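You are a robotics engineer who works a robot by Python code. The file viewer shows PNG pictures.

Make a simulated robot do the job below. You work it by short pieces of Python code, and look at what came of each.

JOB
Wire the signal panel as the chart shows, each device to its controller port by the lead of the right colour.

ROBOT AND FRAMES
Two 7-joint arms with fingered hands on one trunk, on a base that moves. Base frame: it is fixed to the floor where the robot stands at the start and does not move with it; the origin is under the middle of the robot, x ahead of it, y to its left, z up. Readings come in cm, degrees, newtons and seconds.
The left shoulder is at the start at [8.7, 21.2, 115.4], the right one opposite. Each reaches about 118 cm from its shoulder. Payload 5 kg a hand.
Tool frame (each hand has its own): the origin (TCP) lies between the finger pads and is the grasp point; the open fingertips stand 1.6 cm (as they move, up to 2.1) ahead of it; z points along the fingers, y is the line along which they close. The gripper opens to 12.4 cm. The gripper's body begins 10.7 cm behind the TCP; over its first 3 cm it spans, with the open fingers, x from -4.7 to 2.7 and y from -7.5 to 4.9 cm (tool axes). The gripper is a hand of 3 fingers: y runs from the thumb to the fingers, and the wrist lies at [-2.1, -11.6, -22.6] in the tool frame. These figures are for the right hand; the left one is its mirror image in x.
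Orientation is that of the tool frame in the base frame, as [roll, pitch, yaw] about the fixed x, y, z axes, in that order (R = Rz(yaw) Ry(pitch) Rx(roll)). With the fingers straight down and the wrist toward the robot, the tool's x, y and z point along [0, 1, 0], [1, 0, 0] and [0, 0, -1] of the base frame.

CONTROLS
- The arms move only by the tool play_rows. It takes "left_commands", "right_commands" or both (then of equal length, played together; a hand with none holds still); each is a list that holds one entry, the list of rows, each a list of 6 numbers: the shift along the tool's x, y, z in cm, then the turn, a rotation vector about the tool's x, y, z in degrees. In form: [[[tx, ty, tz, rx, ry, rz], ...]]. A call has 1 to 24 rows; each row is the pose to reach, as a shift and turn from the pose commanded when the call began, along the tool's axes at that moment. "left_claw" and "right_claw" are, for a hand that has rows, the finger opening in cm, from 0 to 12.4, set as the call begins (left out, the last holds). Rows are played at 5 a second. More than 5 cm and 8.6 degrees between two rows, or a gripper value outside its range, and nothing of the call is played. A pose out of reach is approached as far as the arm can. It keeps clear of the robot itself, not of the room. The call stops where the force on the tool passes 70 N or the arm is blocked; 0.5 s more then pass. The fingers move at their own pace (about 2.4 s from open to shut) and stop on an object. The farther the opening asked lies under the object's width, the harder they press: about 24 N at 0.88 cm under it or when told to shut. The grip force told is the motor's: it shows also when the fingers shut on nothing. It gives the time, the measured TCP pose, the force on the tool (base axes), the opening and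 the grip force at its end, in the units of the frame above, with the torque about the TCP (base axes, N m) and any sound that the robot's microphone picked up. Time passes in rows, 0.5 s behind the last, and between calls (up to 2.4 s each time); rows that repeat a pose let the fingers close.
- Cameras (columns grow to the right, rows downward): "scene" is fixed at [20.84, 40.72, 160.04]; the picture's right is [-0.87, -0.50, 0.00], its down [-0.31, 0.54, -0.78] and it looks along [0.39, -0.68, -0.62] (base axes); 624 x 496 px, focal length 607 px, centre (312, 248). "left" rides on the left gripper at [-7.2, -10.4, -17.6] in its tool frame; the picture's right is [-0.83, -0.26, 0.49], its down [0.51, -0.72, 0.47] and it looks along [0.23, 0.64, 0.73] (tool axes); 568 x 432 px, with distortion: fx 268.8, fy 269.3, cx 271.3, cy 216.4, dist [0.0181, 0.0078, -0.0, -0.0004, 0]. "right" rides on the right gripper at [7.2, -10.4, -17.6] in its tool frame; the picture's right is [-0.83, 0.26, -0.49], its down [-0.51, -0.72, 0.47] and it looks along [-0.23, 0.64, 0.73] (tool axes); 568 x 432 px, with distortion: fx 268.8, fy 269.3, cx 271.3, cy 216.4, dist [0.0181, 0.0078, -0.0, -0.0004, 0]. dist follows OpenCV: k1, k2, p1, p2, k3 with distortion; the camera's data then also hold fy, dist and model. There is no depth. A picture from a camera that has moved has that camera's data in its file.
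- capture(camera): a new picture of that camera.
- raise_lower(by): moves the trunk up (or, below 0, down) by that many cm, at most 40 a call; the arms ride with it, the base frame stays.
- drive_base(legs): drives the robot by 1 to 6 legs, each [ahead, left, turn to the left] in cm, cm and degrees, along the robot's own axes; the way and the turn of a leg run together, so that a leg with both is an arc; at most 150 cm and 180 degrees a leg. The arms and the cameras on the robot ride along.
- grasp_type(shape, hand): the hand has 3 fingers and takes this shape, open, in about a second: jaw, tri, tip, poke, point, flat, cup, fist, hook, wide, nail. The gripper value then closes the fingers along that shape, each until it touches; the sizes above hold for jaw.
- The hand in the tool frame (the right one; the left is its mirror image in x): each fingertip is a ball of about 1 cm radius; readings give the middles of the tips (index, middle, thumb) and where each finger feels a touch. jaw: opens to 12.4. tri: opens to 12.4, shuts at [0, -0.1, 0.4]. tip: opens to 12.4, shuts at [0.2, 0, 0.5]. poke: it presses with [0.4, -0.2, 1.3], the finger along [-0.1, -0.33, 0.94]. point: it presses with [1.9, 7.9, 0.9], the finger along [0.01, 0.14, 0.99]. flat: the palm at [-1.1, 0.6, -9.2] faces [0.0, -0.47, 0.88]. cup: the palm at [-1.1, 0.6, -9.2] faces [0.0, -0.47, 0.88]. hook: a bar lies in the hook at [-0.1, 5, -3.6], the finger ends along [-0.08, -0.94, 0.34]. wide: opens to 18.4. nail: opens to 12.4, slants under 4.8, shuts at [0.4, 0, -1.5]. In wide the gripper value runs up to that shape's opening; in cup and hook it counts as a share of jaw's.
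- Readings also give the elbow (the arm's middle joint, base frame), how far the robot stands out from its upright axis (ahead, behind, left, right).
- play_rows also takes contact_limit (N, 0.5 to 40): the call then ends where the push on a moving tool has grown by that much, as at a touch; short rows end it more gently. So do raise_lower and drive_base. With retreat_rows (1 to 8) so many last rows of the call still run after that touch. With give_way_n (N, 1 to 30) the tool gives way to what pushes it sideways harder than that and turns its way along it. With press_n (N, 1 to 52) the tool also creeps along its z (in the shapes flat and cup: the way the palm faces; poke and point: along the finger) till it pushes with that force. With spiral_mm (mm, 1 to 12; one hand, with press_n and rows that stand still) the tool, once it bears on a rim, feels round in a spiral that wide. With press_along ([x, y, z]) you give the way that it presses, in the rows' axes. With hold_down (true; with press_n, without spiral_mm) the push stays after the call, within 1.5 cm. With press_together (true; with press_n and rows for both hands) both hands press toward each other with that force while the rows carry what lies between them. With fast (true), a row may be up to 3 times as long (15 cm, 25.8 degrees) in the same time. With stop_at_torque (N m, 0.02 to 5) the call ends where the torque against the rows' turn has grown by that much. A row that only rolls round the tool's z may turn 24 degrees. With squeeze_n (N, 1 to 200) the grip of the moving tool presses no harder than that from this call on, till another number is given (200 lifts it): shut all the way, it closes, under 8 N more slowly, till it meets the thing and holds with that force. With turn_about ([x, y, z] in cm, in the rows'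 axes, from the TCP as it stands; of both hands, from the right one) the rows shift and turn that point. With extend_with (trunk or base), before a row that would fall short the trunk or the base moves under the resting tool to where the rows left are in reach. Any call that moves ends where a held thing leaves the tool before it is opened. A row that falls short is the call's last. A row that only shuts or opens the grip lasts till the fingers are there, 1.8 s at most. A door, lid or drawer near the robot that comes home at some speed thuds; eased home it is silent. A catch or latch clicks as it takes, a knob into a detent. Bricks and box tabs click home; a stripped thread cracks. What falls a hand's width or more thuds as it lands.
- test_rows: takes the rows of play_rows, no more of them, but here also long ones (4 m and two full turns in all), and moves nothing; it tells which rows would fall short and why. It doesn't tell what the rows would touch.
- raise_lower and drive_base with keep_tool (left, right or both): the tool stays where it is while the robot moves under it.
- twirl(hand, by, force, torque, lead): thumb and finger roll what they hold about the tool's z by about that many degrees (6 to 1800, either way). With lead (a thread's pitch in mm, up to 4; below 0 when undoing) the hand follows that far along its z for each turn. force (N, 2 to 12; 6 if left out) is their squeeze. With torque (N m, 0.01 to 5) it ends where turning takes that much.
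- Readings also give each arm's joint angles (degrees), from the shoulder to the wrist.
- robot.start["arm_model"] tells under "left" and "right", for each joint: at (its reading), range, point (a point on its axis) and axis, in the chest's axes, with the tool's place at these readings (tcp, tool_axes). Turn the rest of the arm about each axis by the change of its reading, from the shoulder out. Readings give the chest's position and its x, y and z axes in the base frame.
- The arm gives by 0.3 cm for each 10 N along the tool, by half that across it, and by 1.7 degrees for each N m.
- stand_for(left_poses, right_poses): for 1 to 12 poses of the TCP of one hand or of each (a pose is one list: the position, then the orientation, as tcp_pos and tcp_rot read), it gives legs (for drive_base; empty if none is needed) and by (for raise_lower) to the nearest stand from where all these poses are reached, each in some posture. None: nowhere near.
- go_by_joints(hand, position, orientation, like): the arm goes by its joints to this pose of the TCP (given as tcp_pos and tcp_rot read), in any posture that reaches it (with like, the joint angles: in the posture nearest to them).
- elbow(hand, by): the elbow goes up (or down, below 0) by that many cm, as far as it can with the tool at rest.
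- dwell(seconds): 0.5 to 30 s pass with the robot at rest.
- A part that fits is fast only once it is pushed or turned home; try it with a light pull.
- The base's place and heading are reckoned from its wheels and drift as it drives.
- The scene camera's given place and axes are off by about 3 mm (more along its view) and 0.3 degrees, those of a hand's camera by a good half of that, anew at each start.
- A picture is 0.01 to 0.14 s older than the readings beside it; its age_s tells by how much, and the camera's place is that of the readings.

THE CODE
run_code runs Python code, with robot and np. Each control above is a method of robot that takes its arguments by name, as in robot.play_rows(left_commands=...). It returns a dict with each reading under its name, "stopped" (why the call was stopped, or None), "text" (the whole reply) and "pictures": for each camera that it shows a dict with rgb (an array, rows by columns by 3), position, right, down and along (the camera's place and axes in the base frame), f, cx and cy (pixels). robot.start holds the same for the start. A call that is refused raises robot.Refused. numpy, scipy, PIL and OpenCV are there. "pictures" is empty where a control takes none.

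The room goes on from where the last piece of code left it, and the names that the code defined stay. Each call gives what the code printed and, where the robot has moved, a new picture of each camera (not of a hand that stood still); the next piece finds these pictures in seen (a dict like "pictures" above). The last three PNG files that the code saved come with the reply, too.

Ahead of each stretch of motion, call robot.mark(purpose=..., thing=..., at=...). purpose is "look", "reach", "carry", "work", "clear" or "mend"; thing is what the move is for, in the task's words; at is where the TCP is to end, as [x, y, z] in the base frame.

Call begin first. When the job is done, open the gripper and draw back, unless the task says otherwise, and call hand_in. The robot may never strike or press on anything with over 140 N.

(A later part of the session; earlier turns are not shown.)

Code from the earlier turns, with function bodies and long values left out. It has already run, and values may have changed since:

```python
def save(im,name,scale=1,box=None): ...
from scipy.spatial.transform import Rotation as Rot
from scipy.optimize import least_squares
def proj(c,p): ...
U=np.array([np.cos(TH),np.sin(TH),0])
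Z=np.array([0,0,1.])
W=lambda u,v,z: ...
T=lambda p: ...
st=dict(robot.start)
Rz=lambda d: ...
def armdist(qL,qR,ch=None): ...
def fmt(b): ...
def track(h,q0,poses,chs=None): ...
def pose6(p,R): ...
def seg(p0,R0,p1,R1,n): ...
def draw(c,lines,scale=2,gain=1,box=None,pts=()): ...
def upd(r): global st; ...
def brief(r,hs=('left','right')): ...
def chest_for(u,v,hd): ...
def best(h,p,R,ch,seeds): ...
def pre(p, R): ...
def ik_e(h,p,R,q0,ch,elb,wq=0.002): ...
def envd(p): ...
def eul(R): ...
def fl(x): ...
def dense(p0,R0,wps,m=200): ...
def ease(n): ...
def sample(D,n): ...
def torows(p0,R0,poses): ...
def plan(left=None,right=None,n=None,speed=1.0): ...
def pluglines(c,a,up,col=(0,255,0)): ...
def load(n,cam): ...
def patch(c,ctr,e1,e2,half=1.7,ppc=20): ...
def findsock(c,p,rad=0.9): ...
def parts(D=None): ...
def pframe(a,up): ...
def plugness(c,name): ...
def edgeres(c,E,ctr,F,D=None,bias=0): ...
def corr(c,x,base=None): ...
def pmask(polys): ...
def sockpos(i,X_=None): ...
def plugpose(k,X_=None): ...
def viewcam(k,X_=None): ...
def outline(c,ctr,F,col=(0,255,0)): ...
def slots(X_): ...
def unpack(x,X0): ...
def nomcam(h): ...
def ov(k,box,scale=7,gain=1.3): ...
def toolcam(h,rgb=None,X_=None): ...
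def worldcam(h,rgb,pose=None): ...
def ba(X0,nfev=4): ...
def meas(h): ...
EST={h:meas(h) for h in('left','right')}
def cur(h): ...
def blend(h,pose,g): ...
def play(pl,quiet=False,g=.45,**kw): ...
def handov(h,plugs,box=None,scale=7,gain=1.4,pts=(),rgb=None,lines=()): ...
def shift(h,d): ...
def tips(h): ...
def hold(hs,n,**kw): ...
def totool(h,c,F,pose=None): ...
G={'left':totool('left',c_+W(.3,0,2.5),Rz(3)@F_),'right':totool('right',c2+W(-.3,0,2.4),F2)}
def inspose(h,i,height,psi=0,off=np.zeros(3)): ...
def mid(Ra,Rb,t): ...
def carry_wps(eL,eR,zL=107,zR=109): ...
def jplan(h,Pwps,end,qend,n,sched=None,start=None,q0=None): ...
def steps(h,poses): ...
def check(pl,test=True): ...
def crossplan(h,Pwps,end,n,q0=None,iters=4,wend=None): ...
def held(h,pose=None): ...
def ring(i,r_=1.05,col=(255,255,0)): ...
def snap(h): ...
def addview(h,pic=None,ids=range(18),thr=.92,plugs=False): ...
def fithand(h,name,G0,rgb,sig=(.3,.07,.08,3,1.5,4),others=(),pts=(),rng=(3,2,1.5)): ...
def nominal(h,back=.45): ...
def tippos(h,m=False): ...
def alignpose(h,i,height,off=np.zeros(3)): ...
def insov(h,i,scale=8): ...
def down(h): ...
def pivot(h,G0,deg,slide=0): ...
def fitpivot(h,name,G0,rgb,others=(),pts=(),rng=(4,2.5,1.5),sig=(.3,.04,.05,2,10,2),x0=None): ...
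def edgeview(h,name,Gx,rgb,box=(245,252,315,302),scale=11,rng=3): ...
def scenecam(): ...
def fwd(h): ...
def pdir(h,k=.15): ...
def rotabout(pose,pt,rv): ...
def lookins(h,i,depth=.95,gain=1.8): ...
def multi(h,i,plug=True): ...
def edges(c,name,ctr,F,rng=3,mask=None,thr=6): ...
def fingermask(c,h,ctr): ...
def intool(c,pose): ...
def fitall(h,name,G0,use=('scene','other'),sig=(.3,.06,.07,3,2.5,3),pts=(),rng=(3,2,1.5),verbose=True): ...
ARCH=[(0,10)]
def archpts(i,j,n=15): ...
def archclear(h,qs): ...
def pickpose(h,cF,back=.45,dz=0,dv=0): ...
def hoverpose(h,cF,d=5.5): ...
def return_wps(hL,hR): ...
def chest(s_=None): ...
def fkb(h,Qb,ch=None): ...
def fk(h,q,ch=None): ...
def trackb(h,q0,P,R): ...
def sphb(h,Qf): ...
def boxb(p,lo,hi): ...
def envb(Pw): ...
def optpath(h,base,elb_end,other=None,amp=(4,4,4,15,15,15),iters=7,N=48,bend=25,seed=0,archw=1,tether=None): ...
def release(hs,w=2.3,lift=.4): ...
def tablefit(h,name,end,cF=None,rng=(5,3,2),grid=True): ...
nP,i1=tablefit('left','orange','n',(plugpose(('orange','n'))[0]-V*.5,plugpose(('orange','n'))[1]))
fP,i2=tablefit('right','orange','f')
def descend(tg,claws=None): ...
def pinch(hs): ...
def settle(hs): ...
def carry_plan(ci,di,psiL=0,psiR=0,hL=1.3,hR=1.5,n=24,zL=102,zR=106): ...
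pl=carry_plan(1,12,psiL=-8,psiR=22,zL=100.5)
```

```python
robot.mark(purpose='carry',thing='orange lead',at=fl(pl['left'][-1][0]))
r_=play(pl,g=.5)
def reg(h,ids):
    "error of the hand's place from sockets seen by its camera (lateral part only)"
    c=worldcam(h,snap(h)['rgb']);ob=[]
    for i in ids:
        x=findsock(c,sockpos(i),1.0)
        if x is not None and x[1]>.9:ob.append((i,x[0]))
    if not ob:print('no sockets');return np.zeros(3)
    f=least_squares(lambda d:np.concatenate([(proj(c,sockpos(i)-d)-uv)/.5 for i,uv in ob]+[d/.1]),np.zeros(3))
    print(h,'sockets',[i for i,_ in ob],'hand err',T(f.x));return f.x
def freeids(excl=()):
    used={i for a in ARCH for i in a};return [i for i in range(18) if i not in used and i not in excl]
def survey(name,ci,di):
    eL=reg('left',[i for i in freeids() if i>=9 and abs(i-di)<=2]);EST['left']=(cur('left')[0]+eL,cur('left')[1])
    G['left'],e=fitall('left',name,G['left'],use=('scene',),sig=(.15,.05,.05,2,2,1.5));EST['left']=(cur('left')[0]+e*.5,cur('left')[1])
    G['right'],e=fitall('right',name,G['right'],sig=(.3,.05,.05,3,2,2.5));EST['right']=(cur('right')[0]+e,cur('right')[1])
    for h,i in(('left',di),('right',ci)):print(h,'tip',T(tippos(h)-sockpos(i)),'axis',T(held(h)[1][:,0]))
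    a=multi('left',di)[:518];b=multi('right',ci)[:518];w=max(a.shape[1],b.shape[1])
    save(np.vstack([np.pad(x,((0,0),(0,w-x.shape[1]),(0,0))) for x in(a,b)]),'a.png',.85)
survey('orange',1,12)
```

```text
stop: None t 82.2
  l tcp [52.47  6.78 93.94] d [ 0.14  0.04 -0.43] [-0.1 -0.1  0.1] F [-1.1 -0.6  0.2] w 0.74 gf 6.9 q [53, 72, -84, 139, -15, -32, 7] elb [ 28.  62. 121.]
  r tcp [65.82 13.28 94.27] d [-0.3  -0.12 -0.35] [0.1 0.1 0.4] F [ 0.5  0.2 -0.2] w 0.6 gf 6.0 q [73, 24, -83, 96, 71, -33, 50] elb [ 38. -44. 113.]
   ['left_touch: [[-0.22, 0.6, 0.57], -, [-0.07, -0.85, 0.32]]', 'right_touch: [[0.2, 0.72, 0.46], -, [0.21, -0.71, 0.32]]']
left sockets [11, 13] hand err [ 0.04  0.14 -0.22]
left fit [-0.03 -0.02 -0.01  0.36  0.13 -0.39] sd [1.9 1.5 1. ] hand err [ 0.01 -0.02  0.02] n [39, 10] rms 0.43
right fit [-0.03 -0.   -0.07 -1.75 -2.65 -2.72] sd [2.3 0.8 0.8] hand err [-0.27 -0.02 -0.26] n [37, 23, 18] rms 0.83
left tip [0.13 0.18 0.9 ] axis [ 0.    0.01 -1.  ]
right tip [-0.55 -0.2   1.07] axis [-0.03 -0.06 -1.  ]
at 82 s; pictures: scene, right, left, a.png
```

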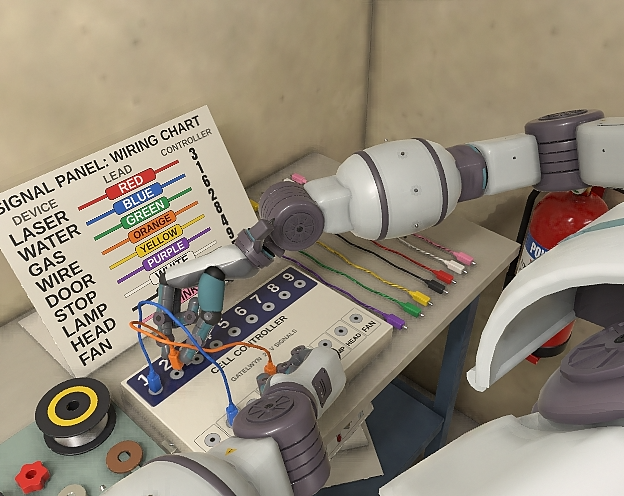

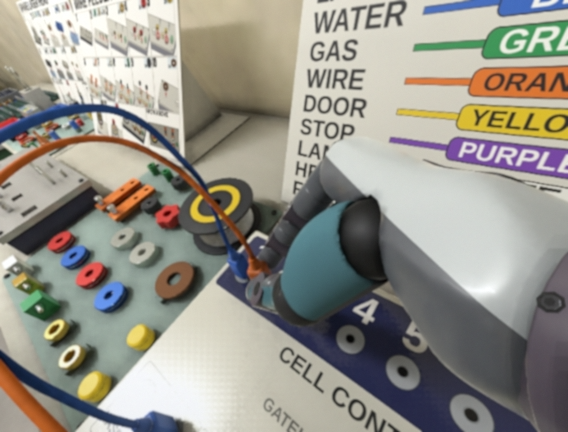

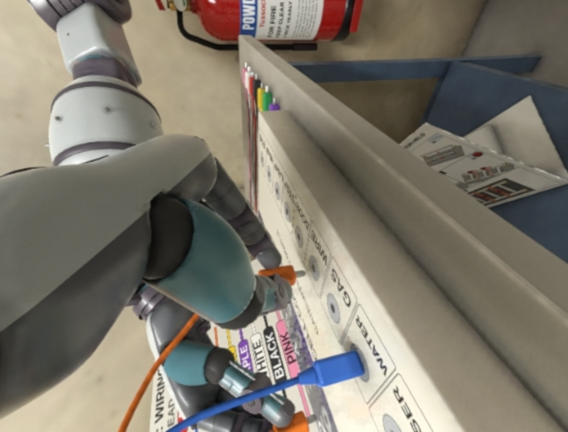

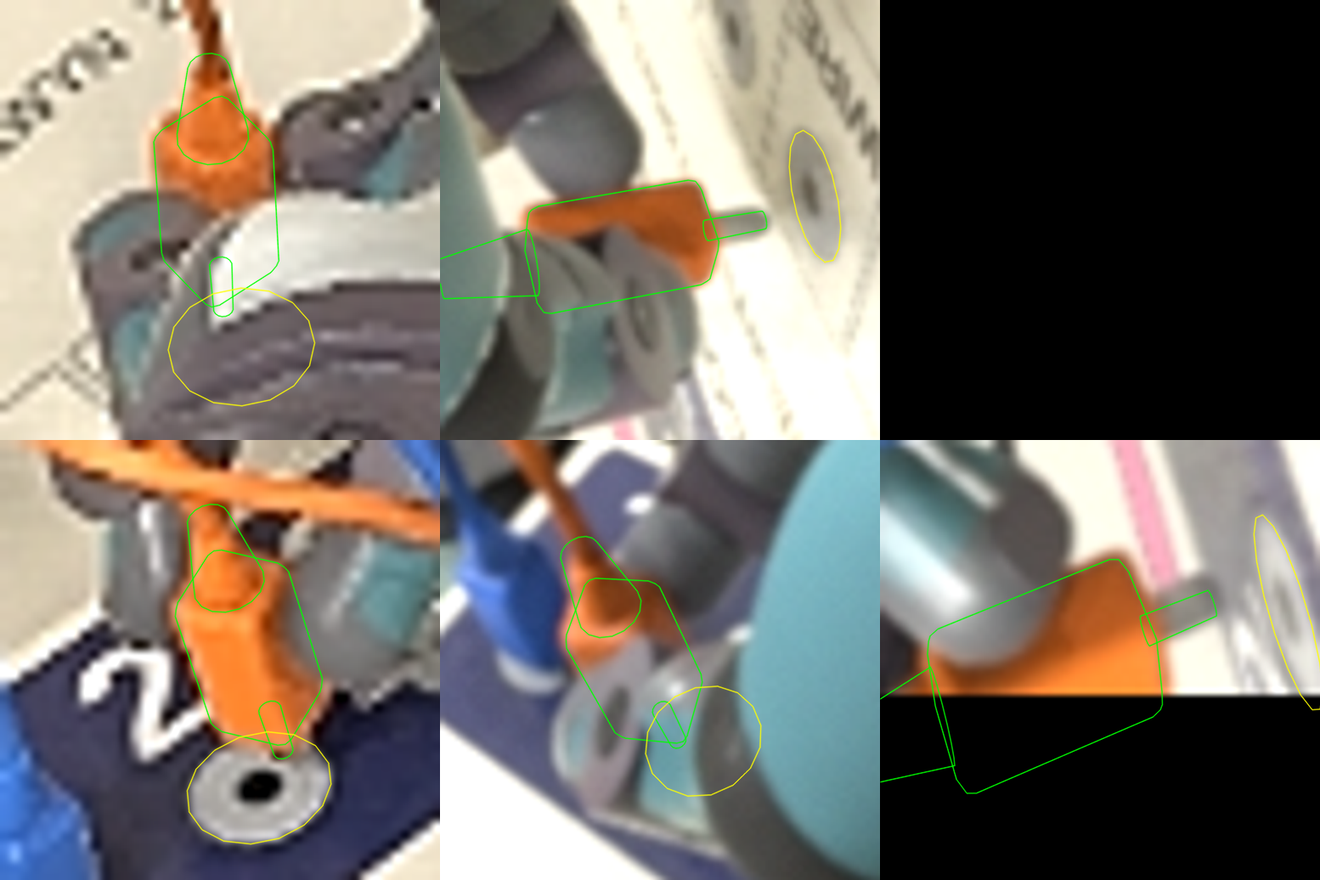

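```python
def reg(h,ids,sig=.15):
    c=worldcam(h,snap(h)['rgb']);ob=[]
    for i in ids:
        x=findsock(c,sockpos(i),1.0)
        if x is not None and x[1]>.9:ob.append((i,x[0]))
    if not ob:print('no sockets');return np.zeros(3)
    p=cur(h)[0]
    def res(d):
        M=Rot.from_rotvec(np.radians(d[3:])).as_matrix()
        return np.concatenate([(proj(c,p+M.T@(sockpos(i)-d[:3]-p))-uv)/.4 for i,uv in ob]+[d[:3]/sig,d[3:]/.2])
    f=least_squares(res,np.zeros(6));print(h,'sockets',[i for i,_ in ob],'hand err',T(f.x[:3]),T(f.x[3:]),'res',np.abs(f.fun).max().round(1))
    EST[h]=(p+f.x[:3],Rot.from_rotvec(np.radians(f.x[3:])).as_matrix()@cur(h)[1])
print(T(cur('right')[0]-meas('right')[0]))
reg('right',freeids([1,12]));print(T(cur('right')[0]-meas('right')[0]))
G['right'],e=fitall('right','orange',nominal('right',.6),sig=(.3,.06,.06,3,2,2.5));EST['right']=(cur('right')[0]+e,cur('right')[1])
print('tip',T(tippos('right')-sockpos(1)),'axis',T(held('right')[1][:,0]))
save(multi('right',1),'a.png')
```

```text
[-0.12  0.04 -0.08]
right sockets [3, 5] hand err [-0.05 -0.07  0.03] [-0.03  0.01  0.01] res 0.4
[-0.18 -0.03 -0.06]
right fit [-0.12  0.05 -0.04  0.32 -2.5  -1.63] sd [2.3 0.6 0.6] hand err [-0.05  0.07 -0.11] n [39, 23, 15] rms 0.56
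tip [-0.67 -0.18  1.06] axis [-0.04 -0.06 -1.  ]
at 82 s; pictures: a.png
```

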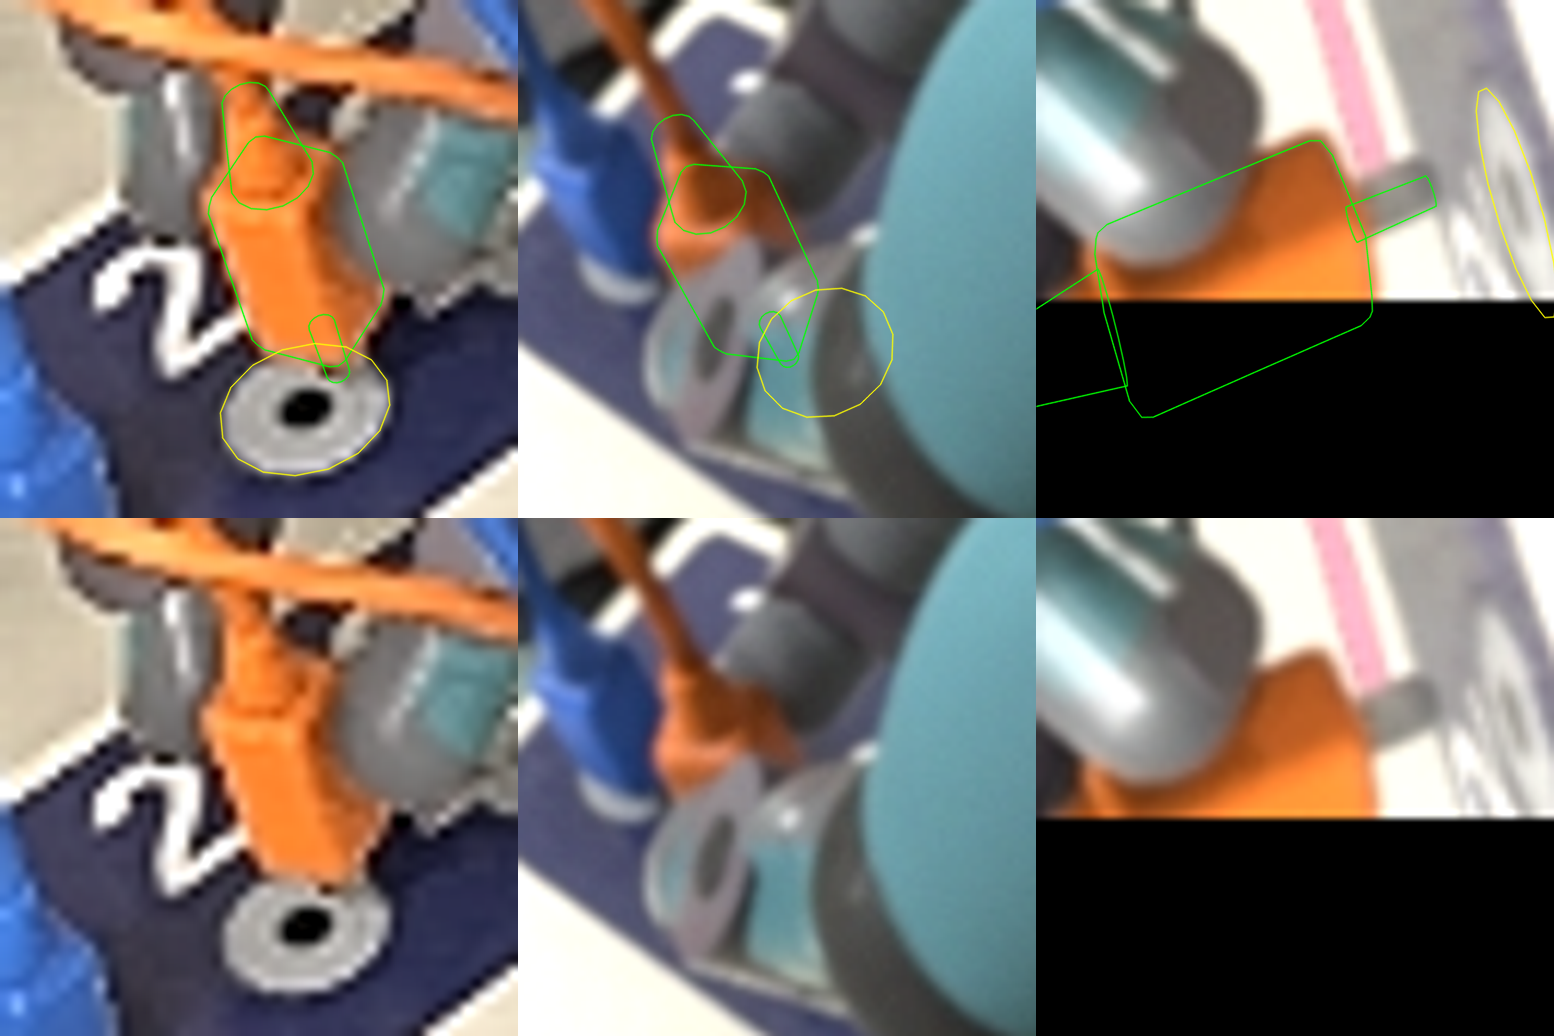

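```python
def enter(tg):
    pl={}
    for h,i in tg.items():
        z0=max(T(tippos(h)-sockpos(i))[2],.6)
        pl[h]=[alignpose(h,i,z) for z in(z0*.75,.4,.15,0,-.12)]
    return play(pl,g=.15)
def push(h,i,f=14,n=9,k=.1,**kw):
    r=hold([h],n,press_n=f,press_along=pdir(h,k),quiet=True,**kw)
    print(h,'push: tip',T(tippos(h)-sockpos(i)),'F',T(st[h+'_wrist_force']).round(1),'gf',st[h+'_finger_force'],[l for l in r['text'].split('\n') if 'heard' in l or 'stopp' in l or l.startswith(h+'_mean')],st[h+'_fingertips'][::2])
    return 'snap' in r['text']
robot.mark(purpose='work',thing='orange plugs into WIRE and port 2',at=fl(alignpose('left',12,-.95)[0]))
r_=enter({'left':12,'right':1})
okL=push('left',12)
okR=push('right',1) if okL else False
save(np.vstack([lookins('left',12),lookins('right',1)]),'a.png',.85)
```

```text
stop: None t 83.6
  l tcp [52.29  6.83 93.2 ] d [-0.04  0.1   0.28] [0.  0.1 0.1] F [ 0.1 -0.6 -0.3] w 0.73 gf 6.0 q [52, 71, -84, 138, -16, -31, 8] elb [ 28.  62. 121.]
  r tcp [66.34 13.27 93.16] d [ 0.18 -0.04  0.27] [-0.4 -0.2  0. ] F [-0.2 -0.1  1.2] w 0.56 gf 6.2 q [71, 25, -83, 94, 73, -28, 45] elb [ 37. -44. 112.]
   ['left_touch: [[-0.34, 0.61, 0.59], -, [-0.05, -0.83, 0.4]]', 'right_touch: [[0.27, 0.68, 0.49], -, [0.12, -0.72, 0.39]]']
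left push: tip [-0.08 -0.07 -0.66] F [-3.8 -1.5 12. ] gf 13.9 ['left_mean force: [-2.33, -0.39, 7.78]'] [[-0.33, 1.22, 0.55], [0.08, -1.46, 0.24]]
at 86 s; pictures: scene, right, left, a.png
```

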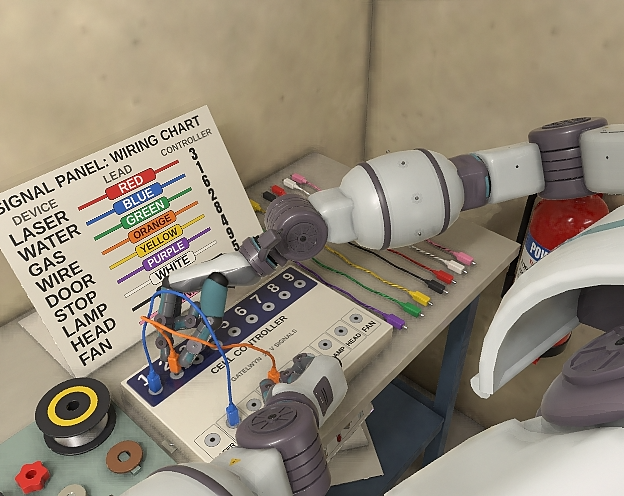

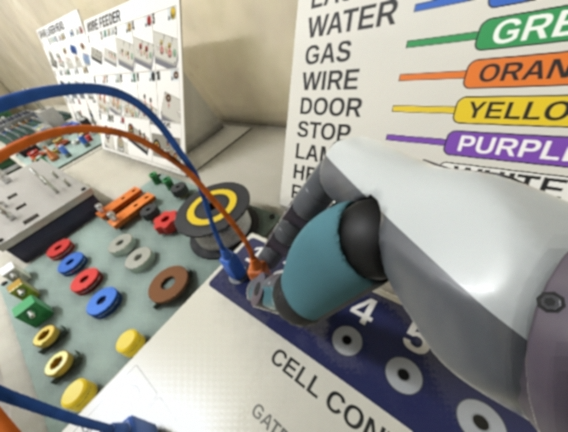

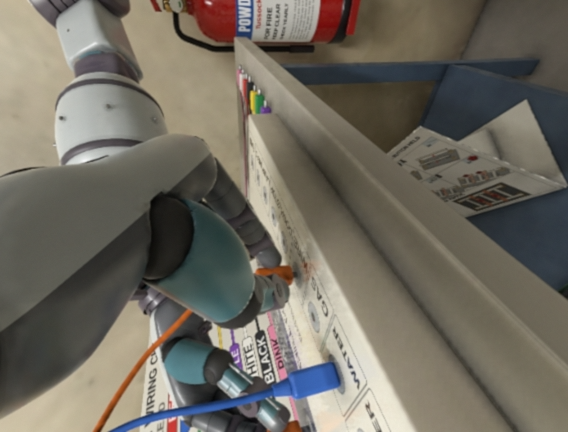

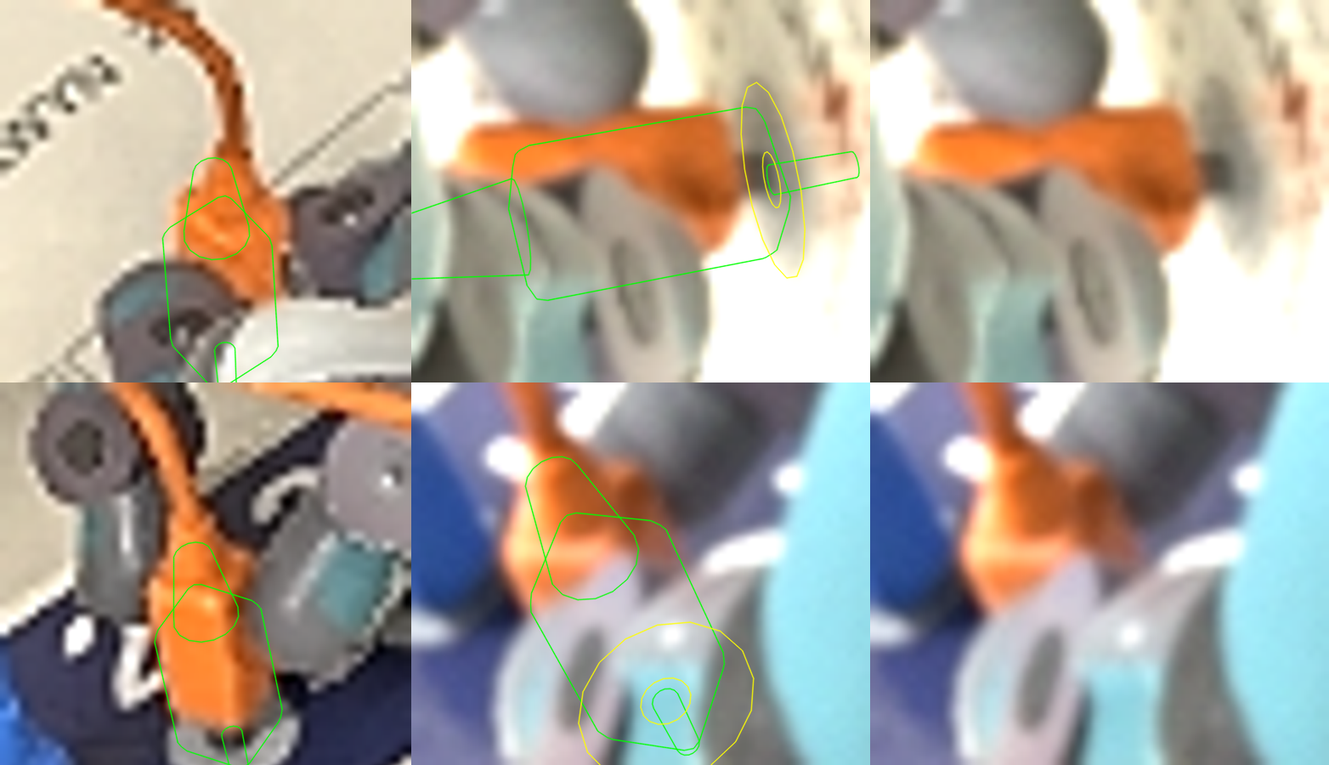

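```python
def pushshift(h,i,d,f=14,n=8,k=0):
    pl={h:[shift(h,d*min(1,(j+1)/4)) for j in range(n)]}
    r=play(pl,press_n=f,press_along=pdir(h,k),quiet=True)
    print(h,'push: tip',T(tippos(h)-sockpos(i)),'F',T(st[h+'_wrist_force']).round(1),'gf',st[h+'_finger_force'],[l for l in r['text'].split('\n') if 'heard' in l or 'stopp' in l or l.startswith(h+'_mean')],st[h+'_fingertips'][::2])
    return 'snap' in r['text']
okL=pushshift('left',12,W(.32,0,0))
okR=pushshift('right',1,fwd('right')*.12,n=11,k=.1) if okL else False
save(np.vstack([lookins('left',12),lookins('right',1)]),'a.png',.85)
```

```text
left push: tip [ 0.19 -0.07 -0.85] F [-5.7  0.4 12.3] gf 14.2 ['left_mean force: [-5.69, 1.56, 11.56]', 'heard: snap'] [[-0.33, 1.22, 0.55], [-0.08, -1.48, 0.3]]
right push: tip [ 0.26  0.08 -0.95] F [-1.1 -4.2 12.5] gf 14.1 ['right_mean force: [-0.78, -2.96, 10.64]', 'heard: snap'] [[0.3, 1.29, 0.58], [0.14, -1.53, 0.39]]
at 90 s; pictures: scene, right, a.png
```

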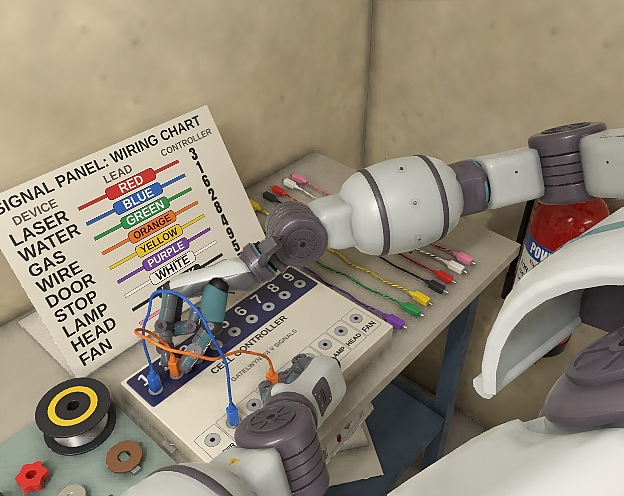

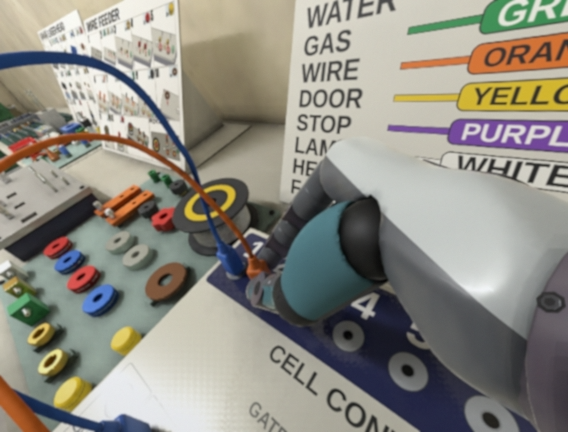

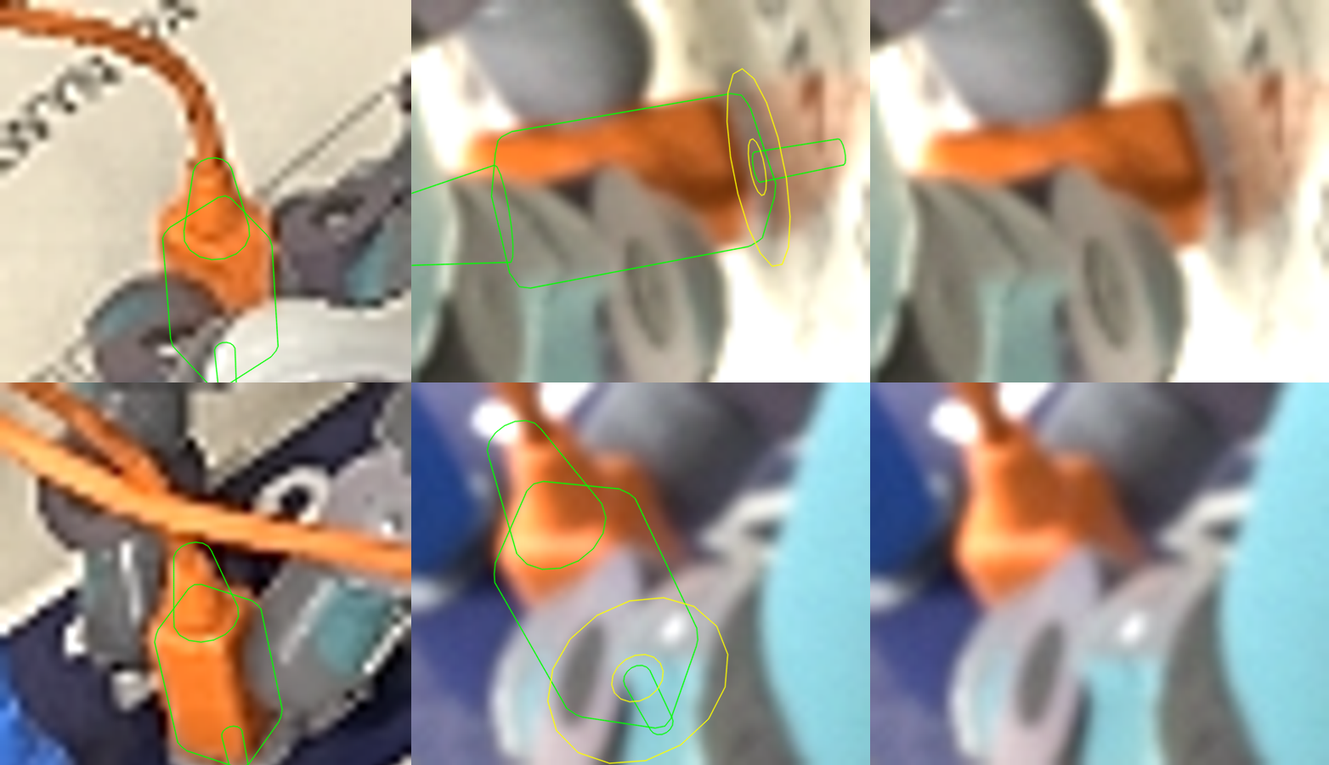

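```python
c=worldcam('left',snap('left')['rgb']);b=(265,335,375,415)
save(np.hstack([draw(c,outline(c,sockpos(10)+Z*1.4,pframe(-Z,Rz(-15)@-U))+ring(10),7,1.2,b),draw(c,[],7,1.2,b)]),'a.png')
ARCH.append((1,12))
def release(hs,w=2.1,lift=.4):
    e={h:cur(h) for h in hs}
    r=play({h:[shift(h,(Z*lift-fwd(h)*.2)*x) for x in(.6,1,1,1)] for h in hs},quiet=True,g=1,**{h+'_claw':w for h in hs})
    print('released',[(st[h+'_gripper_width'],T(st[h+'_wrist_force']).round(1),T(cur(h)[0]-e[h][0])) for h in hs],[l for l in r['text'].split('\n') if 'heard' in l or 'touch' in l])
def return_plan(hL,hR,n=24):
    (pL_,RL_),(pR_,RR_)=cur('left'),cur('right');a,b=T(pL_),T(pR_);ea,eb=T(hL[0]),T(hR[0])
    lv=lambda t:a[1]+(ea[1]-a[1])*t;rv=lambda t:b[1]-6+(eb[1]-b[1]+6)*t
    wl=[(pL_-fwd('left')*3.5+Z*.3,RL_),(W(46,lv(.35),95),mid(RL_,hL[1],.25)),(W(47,lv(.85),98),mid(RL_,hL[1],.8)),hL]
    wr=[(pR_-RR_[:,2]*7,RR_),(W(70,rv(.35),102),mid(RR_,hR[1],.3)),(W(70+(eb[0]-70)*.5,rv(.85),100),mid(RR_,hR[1],.8)),hR]
    base=plan(left=wl,right=wr,n=n)
    pL_,QL=optpath('left',base['left'],124,bend=15);pR_,QR=optpath('right',base['right'],119,other=QL)
    pl={'left':pL_,'right':pR_};check(pl);return pl
robot.mark(purpose='clear',thing='orange plugs',at=fl(cur('left')[0]))
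release(['left','right'])
pl=return_plan(hoverpose('left',plugpose(('red','n'))),hoverpose('right',plugpose(('red','f'))))
```

```text
released [(2.08, array([-0. , -0.7,  0.2]), array([ 0.1 , -0.04, -0.17])), (2.18, array([ 0.1, -0.5,  0.4]), array([-0.07, -0.15, -0.34]))] []
left cost 35 arch 0.4 hard 15.5 elbow z [121.0, 122.0, 129.0, 134.0, 134.0, 128.0] q6 [-31.0, -28.0, -19.0, -24.0, -32.0, -41.0] bump [  2.   1.   2.  -9.  11. -14.]
right cost 12 arch 0.9 hard 6.0 elbow z [112.0, 118.0, 123.0, 124.0, 124.0, 121.0] q6 [-27.0, -32.0, -35.0, -34.0, -34.0, -36.0] bump [-1.  0. -1. -4. -3. -2.]
left 24 (np.float64(2.8), np.float64(6.1)) err 0.0 margin [67, 33, 34, 2, 35, 65, 140] q [88, 10, -101, 74, 129, -50, -27] {'table': (4.6, 'hand', 23), 'panel': (0.9, 'hand', 0)}
right 24 (np.float64(3.1), np.float64(6.1)) err 0.0 margin [86, 48, 63, 41, 53, 77, 59] q [73, 40, -70, 69, 111, -38, -113] {'table': (4.1, 'hand', 23), 'panel': (1.4, 'hand', 0)}
arms (7.3, 'hand', 'cam', 13)
   ['every row is in reach']
at 92 s; pictures: scene, right, left, a.png
```

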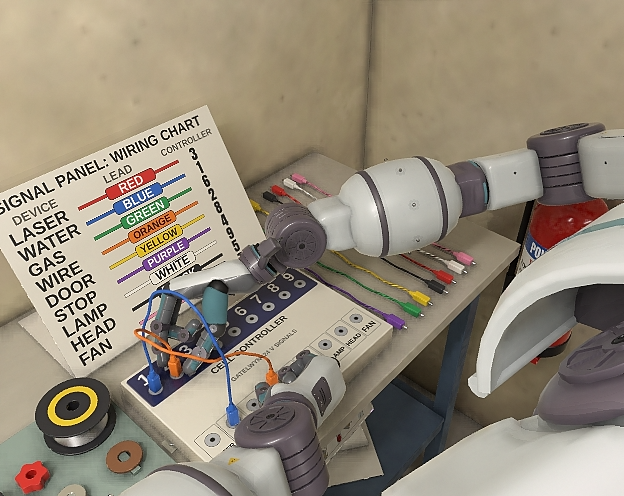

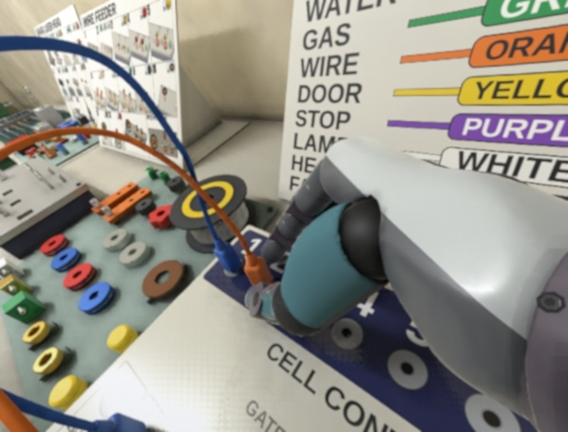

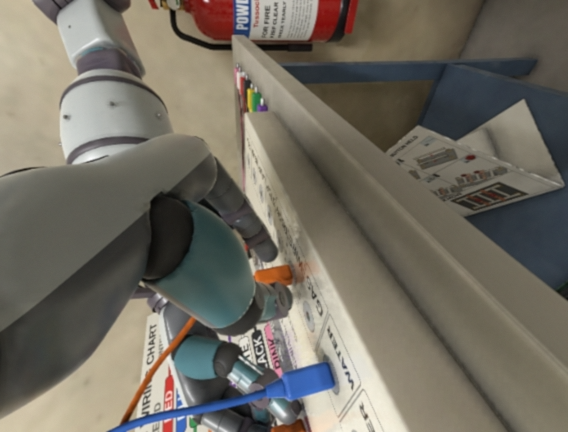

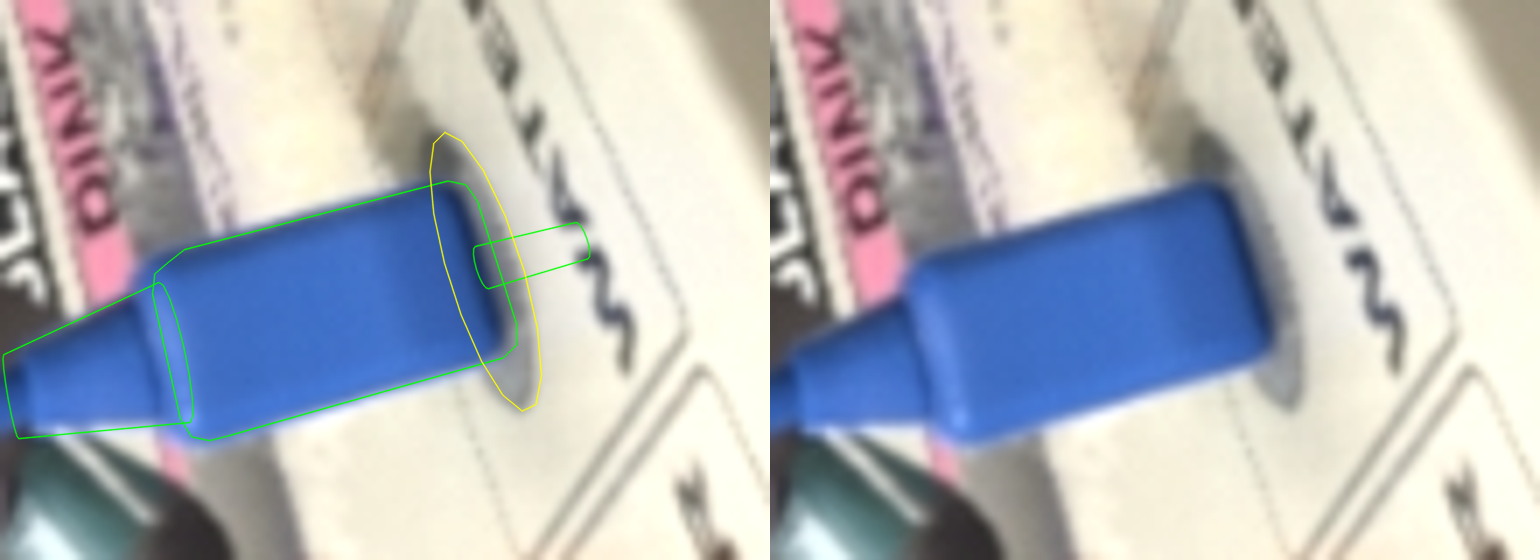

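```python
robot.mark(purpose='reach',thing='red lead',at=fl(pickpose('left',plugpose(('red','n')))[0]))
r_=play(pl,g=.6,left_claw=1.6,right_claw=1.6)
nP,i1=tablefit('left','red','n');fP,i2=tablefit('right','red','f');save(np.hstack([i1,i2]),'a.png');print(st['left_fingertips'],st['right_fingertips'])
```

```text
stop: None t 97.8
  l tcp [ 53.53 -33.87  92.06] d [ 0.2   0.12 -0.02] [-0.1  0.1 -0.1] F [-0.4  0.5  1.1] w 1.77 gf 0.0 q [88, 10, -100, 74, 129, -51, -28] elb [ 55.  17. 122.]
  r tcp [ 87.69 -34.03  91.57] d [-0.17  0.05  0.  ] [ 0.   0.  -0.2] F [-0.1 -0.3  0.1] w 1.46 gf 0.1 q [72, 40, -69, 69, 110, -38, -112] elb [ 30. -55. 116.]
left red moved [-0.07 -0.1   1.09] n 53 rms 0.23 at [ 49.33 -33.98  86.75]
right red moved [-0.16 -0.15 -0.93] n 52 rms 0.48 at [ 92.25 -34.29  86.75]
[[-0.17, 1.74, 0.45], [1.29, -0.46, -5.62], [0.01, -1.98, 0.28]] [[0.37, 1.82, 0.52], [-1.38, -0.41, -5.72], [0.06, -1.96, 0.4]]
at 98 s; pictures: scene, right, left, a.png
```

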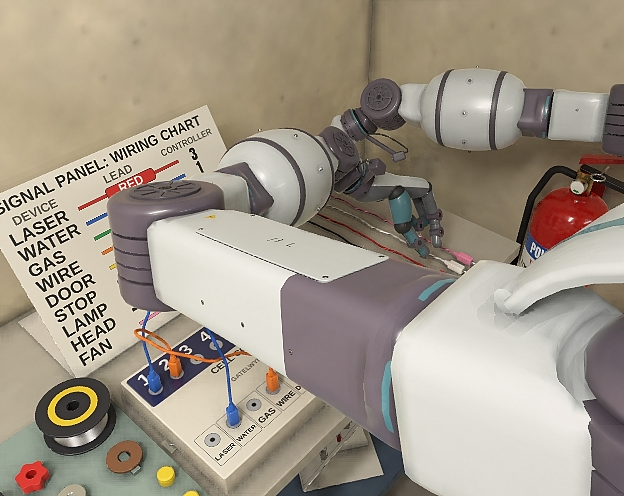

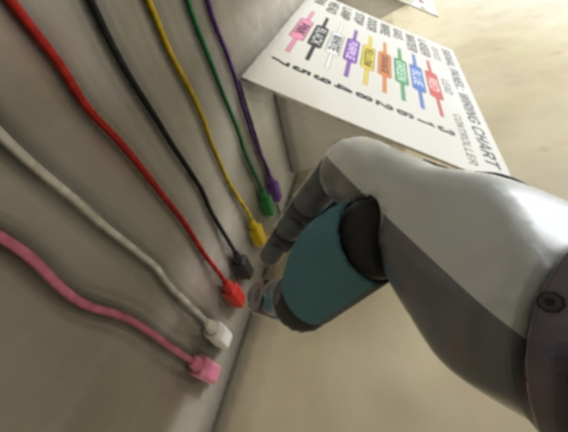

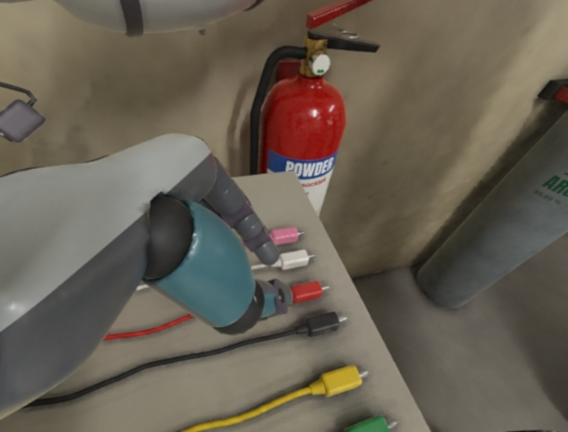

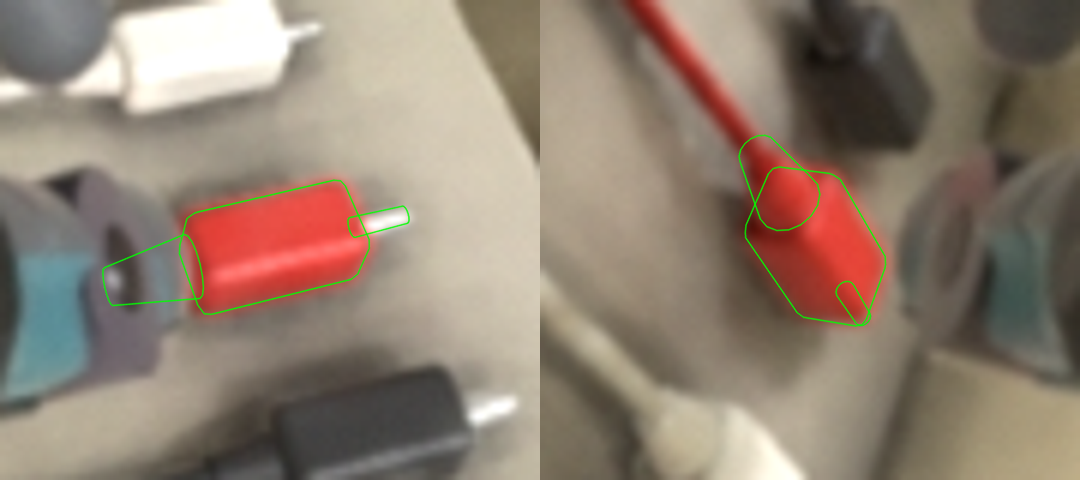

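```python
def descend(tg,**kw):
    w={}
    for h,(cF,dv) in tg.items():
        e=pickpose(h,cF,back=.4 if h=='left' else .45,dv=dv,dz=.05);w[h]=[(e[0]+Z*1.5-fwd(h)*.4,e[1]),e]
    return play(plan(**w,n=7),g=.3,**kw)
def grab(hs,name):
    settle(hs);e={h:cur(h) for h in hs};pinch(hs)
    for h in hs:
        G[h]=fithand(h,name,nominal(h,.35),snap(h)['rgb'],sig=(.4,.07,.05,2,.7,4))
    save(np.hstack([handov(h,[held(h)],box=(235,240,315,310) if h=='left' else (225,240,305,310),scale=6) for h in hs]),'a.png')
r_=descend({'left':(nP,-.2),'right':(fP,-.2)},contact_limit=8)
grab(['left','right'],'red')
```

```text
stop: None t 100.9
  l tcp [ 50.12 -34.39  87.74] d [ 0.06 -0.13  0.12] [0.1 0.1 0.1] F [0.4 1.4 1.9] w 1.51 gf 0.1 q [85, 10, -103, 76, 127, -45, -26] elb [ 54.  18. 120.]
  r tcp [ 91.68 -34.51  87.74] d [ 0.09 -0.07  0.01] [-0.1  0.1 -0.2] F [-0.6 -0.3  0.3] w 1.57 gf 0.2 q [71, 33, -67, 56, 113, -40, -121] elb [ 34. -50. 115.]
   ['left_touch: [-, -, [0.77, -2.14, 1.47]]']
stop: None t 101.8
  l tcp [ 50.14 -34.35  87.62] d [ 0.07 -0.06 -0.04] [0.1 0.1 0.1] F [1.2 0.3 2.1] w 1.78 gf 0.1 q [85, 10, -103, 76, 127, -45, -26] elb [ 54.  18. 120.]
  r tcp [ 91.55 -34.37  87.49] d [-0.07  0.1  -0.24] [ 0.1 -0.  -0.1] F [ 0.2 -0.1  3.9] w 1.56 gf 0.2 q [71, 33, -66, 55, 114, -40, -121] elb [ 34. -50. 114.]
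   ['left_mean force: [0.08, 0.53, 2.03]', 'left_touch: [-, -, [0.78, -1.97, 1.5]]', 'right_mean force: [0.06, 0.22, 0.53]', 'right_touch: [[0.59, 1.97, 1.67], -, -]']
stop: None t 103.8
  l tcp [ 50.16 -34.37  87.58] d [ 0.01 -0.02 -0.04] [-0.  0. -0.] F [-0.2  1.2  3.1] w 1.05 gf 11.3 q [85, 10, -103, 76, 127, -45, -26] elb [ 54.  17. 120.]
  r tcp [ 91.55 -34.35  87.52] d [-0.    0.02  0.03] [-0.  -0.1  0.1] F [-0.7 -0.1  3.6] w 0.98 gf 13.9 q [71, 33, -66, 55, 114, -40, -121] elb [ 34. -50. 114.]
   ['left_mean force: [0.43, 0.84, 3.02]', 'left_touch: [[-0.27, 0.61, 0.47], -, [0.15, -1.27, 0.71]]', 'right_mean force: [0.12, 0.86, 3.03]', 'right_touch: [[0.27, 0.98, 0.83], -, [0.04, -0.65, 0.29]]']
[[[-0.24, 1.24, 0.52], [-0.14, -1.7, 0.4]], [[0.34, 1.44, 0.51], [0.04, -1.34, 0.31]]]
left fit [ 0.   -0.03  0.   -0.17 -0.1  -1.85] n [39] rms 0.49
right fit [0.17 0.16 0.1  0.53 0.27 0.74] n [36] rms 0.74
at 104 s; pictures: scene, right, left, a.png
```

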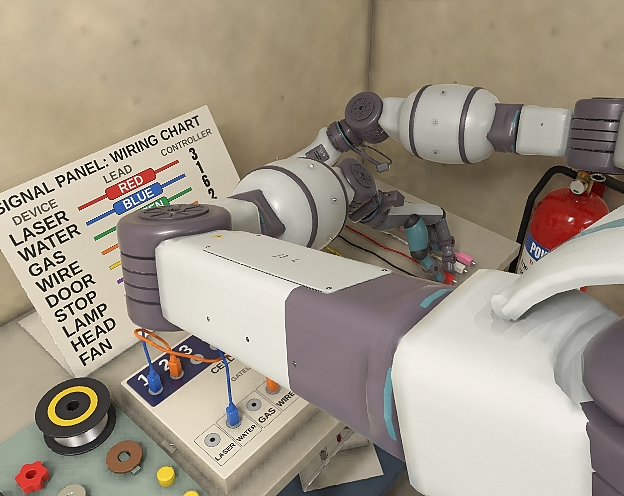

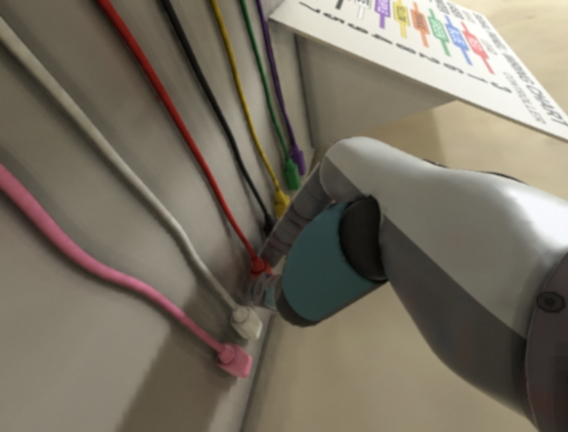

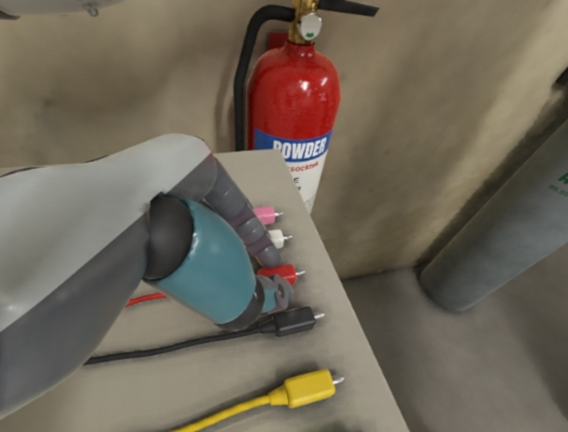

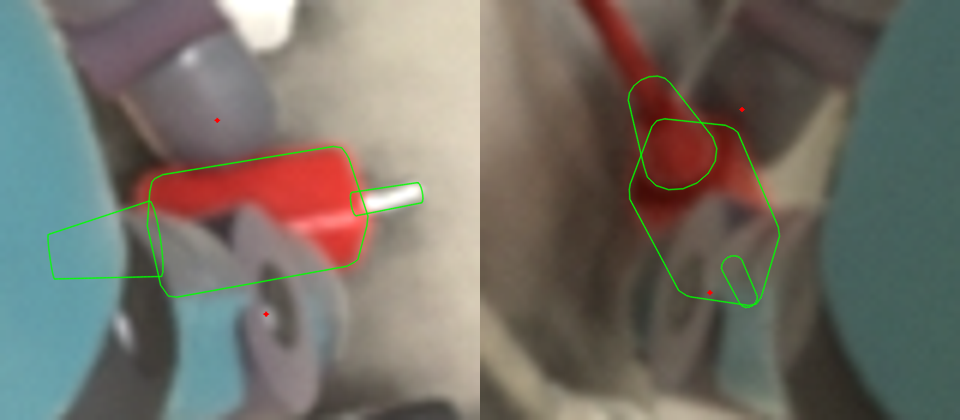

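```python
def carry_plan(ci,di,psiL=0,psiR=0,hL=1.5,hR=1.7,n=24,zL=101,zR=106,front=2,over=2.5):
    eL=inspose('left',di,hL,psiL);eR=inspose('right',ci,hR,psiR)
    (pl_,Rl),(pr_,Rr_)=cur('left'),cur('right');a,b=T(pl_),T(pr_);ea,eb=T(eL[0]),T(eR[0])
    lv=lambda t:a[1]+(ea[1]-a[1])*t;rv=lambda t:b[1]+(eb[1]-b[1])*t
    ul=lambda t:a[0]+(48-a[0])*t
    L=[(pl_+W(.5,0,3),Rl),(W(ul(.6),lv(.15),zL-4),mid(Rl,eL[1],.15)),(W(47.5,lv(.6),zL),mid(Rl,eL[1],.6)),(W(ea[0]-front,lv(.97),ea[2]+over),mid(Rl,eL[1],.96)),eL]
    R_=[(pr_+W(-1,0,3),Rr_),(W(b[0]+(70-b[0])*.45,rv(.1),zR-6),mid(Rr_,eR[1],.15)),(W(70,rv(.55),zR),mid(Rr_,eR[1],.6)),(W(eb[0]+.5,rv(.95),eb[2]+5),mid(Rr_,eR[1],.96)),eR]
    base=plan(left=L,right=R_,n=n)
    pL_,QL=optpath('left',base['left'],120,bend=15,amp=(2.5,3,3,15,15,15))
    PLp=np.array([p for p,R in pL_]);lim=np.maximum(np.linalg.norm(pl_-pr_)-.2-9*np.minimum(1,ease(n)*3),33)
    pR_,QR=optpath('right',base['right'],113,other=QL,tether=(PLp,lim))
    pl={'left':pL_,'right':pR_};print('gap',[round(np.linalg.norm(a[0]-b[0])) for a,b in zip(pL_,pR_)][::2]);print('L',[T(p).round(0).tolist() for p,R in pL_[11::2]]);check(pl);return pl
pl=carry_plan(2,9,psiL=-22,psiR=0,zL=103,zR=107,front=4,over=4)
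```

```text
left cost 109 arch 1.2 hard 15.3 elbow z [121.0, 126.0, 128.0, 129.0, 131.0, 135.0] q6 [-46.0, -48.0, -40.0, -18.0, -8.0, 1.0] bump [  0.   1.  -2. -13. -12. -18.]
right cost 16 arch 3.5 hard 6.6 elbow z [115.0, 122.0, 127.0, 130.0, 128.0, 117.0] q6 [-40.0, -39.0, -41.0, -41.0, -39.0, -43.0] bump [ 0. -0. -1. -0. 15.  0.]
gap [41, 38, 36, 33, 31, 28, 26, 24, 23, 22, 21, 17]
L [[48.0, -8.0, 101.0], [49.0, -1.0, 103.0], [49.0, 5.0, 103.0], [49.0, 10.0, 103.0], [49.0, 15.0, 100.0], [50.0, 18.0, 97.0], [52.0, 18.0, 95.0]]
left 24 (np.float64(3.5), np.float64(8.2)) err 0.01 margin [76, 33, 44, 1, 37, 66, 111] q [18, 89, -47, 132, 3, 5, -13] {'table': (1.2, 'hand', 0), 'panel': (3.4, 'hand', 23), 'jig': (3.2, 'hand', 23)}
right 24 (np.float64(3.4), np.float64(7.7)) err 0.0 margin [75, 52, 55, 32, 51, 72, 53] q [68, 29, -81, 108, 30, -42, 96] {'table': (1.3, 'hand', 0), 'panel': (3.6, 'hand', 23)}
arms (9.5, 'hand', 'fore', 0)
   ['every row is in reach']
at 104 s; pictures: scene
```

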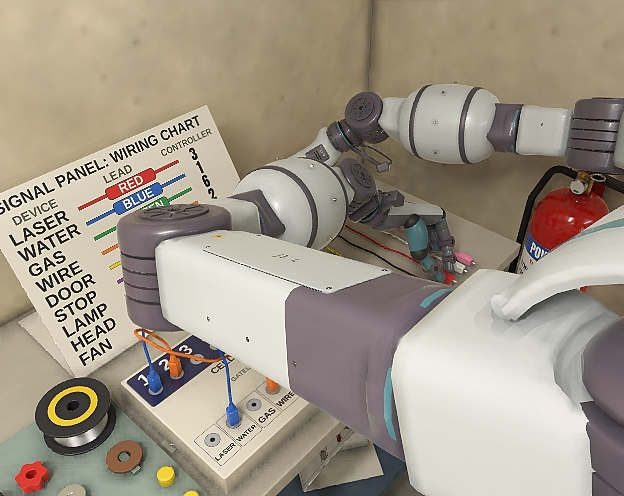

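```python
pl2=carry_plan(2,9,psiL=-10,psiR=0,zL=102,zR=107,front=3.5,over=3)
```

```text
left cost 70 arch 1.2 hard 15.3 elbow z [121.0, 131.0, 139.0, 135.0, 131.0, 133.0] q6 [-46.0, -40.0, -27.0, -16.0, -14.0, -13.0] bump [ 2.  0. -2. -9. -3. -9.]
right cost 16 arch 3.5 hard 6.2 elbow z [115.0, 122.0, 127.0, 130.0, 129.0, 118.0] q6 [-40.0, -39.0, -41.0, -41.0, -38.0, -42.0] bump [-0.  1. -0.  0. 15.  3.]
gap [41, 38, 35, 31, 28, 26, 24, 23, 22, 21, 20, 17]
L [[49.0, -9.0, 100.0], [50.0, -4.0, 100.0], [50.0, 2.0, 99.0], [50.0, 8.0, 99.0], [49.0, 13.0, 98.0], [50.0, 17.0, 97.0], [52.0, 18.0, 95.0]]
left 24 (np.float64(3.0), np.float64(6.0)) err 0.01 margin [59, 33, 27, 1, 37, 69, 133] q [71, 88, -104, 136, -45, -14, 39] {'table': (1.2, 'hand', 0), 'panel': (3.4, 'hand', 23), 'jig': (3.4, 'hand', 23)}
right 24 (np.float64(3.6), np.float64(7.3)) err 0.0 margin [75, 52, 55, 33, 51, 73, 53] q [69, 29, -82, 108, 29, -41, 97] {'table': (1.4, 'hand', 0), 'panel': (3.6, 'hand', 23)}
arms (9.6, 'hand', 'fore', 0)
   ['every row is in reach']
at 104 s; pictures: scene
```

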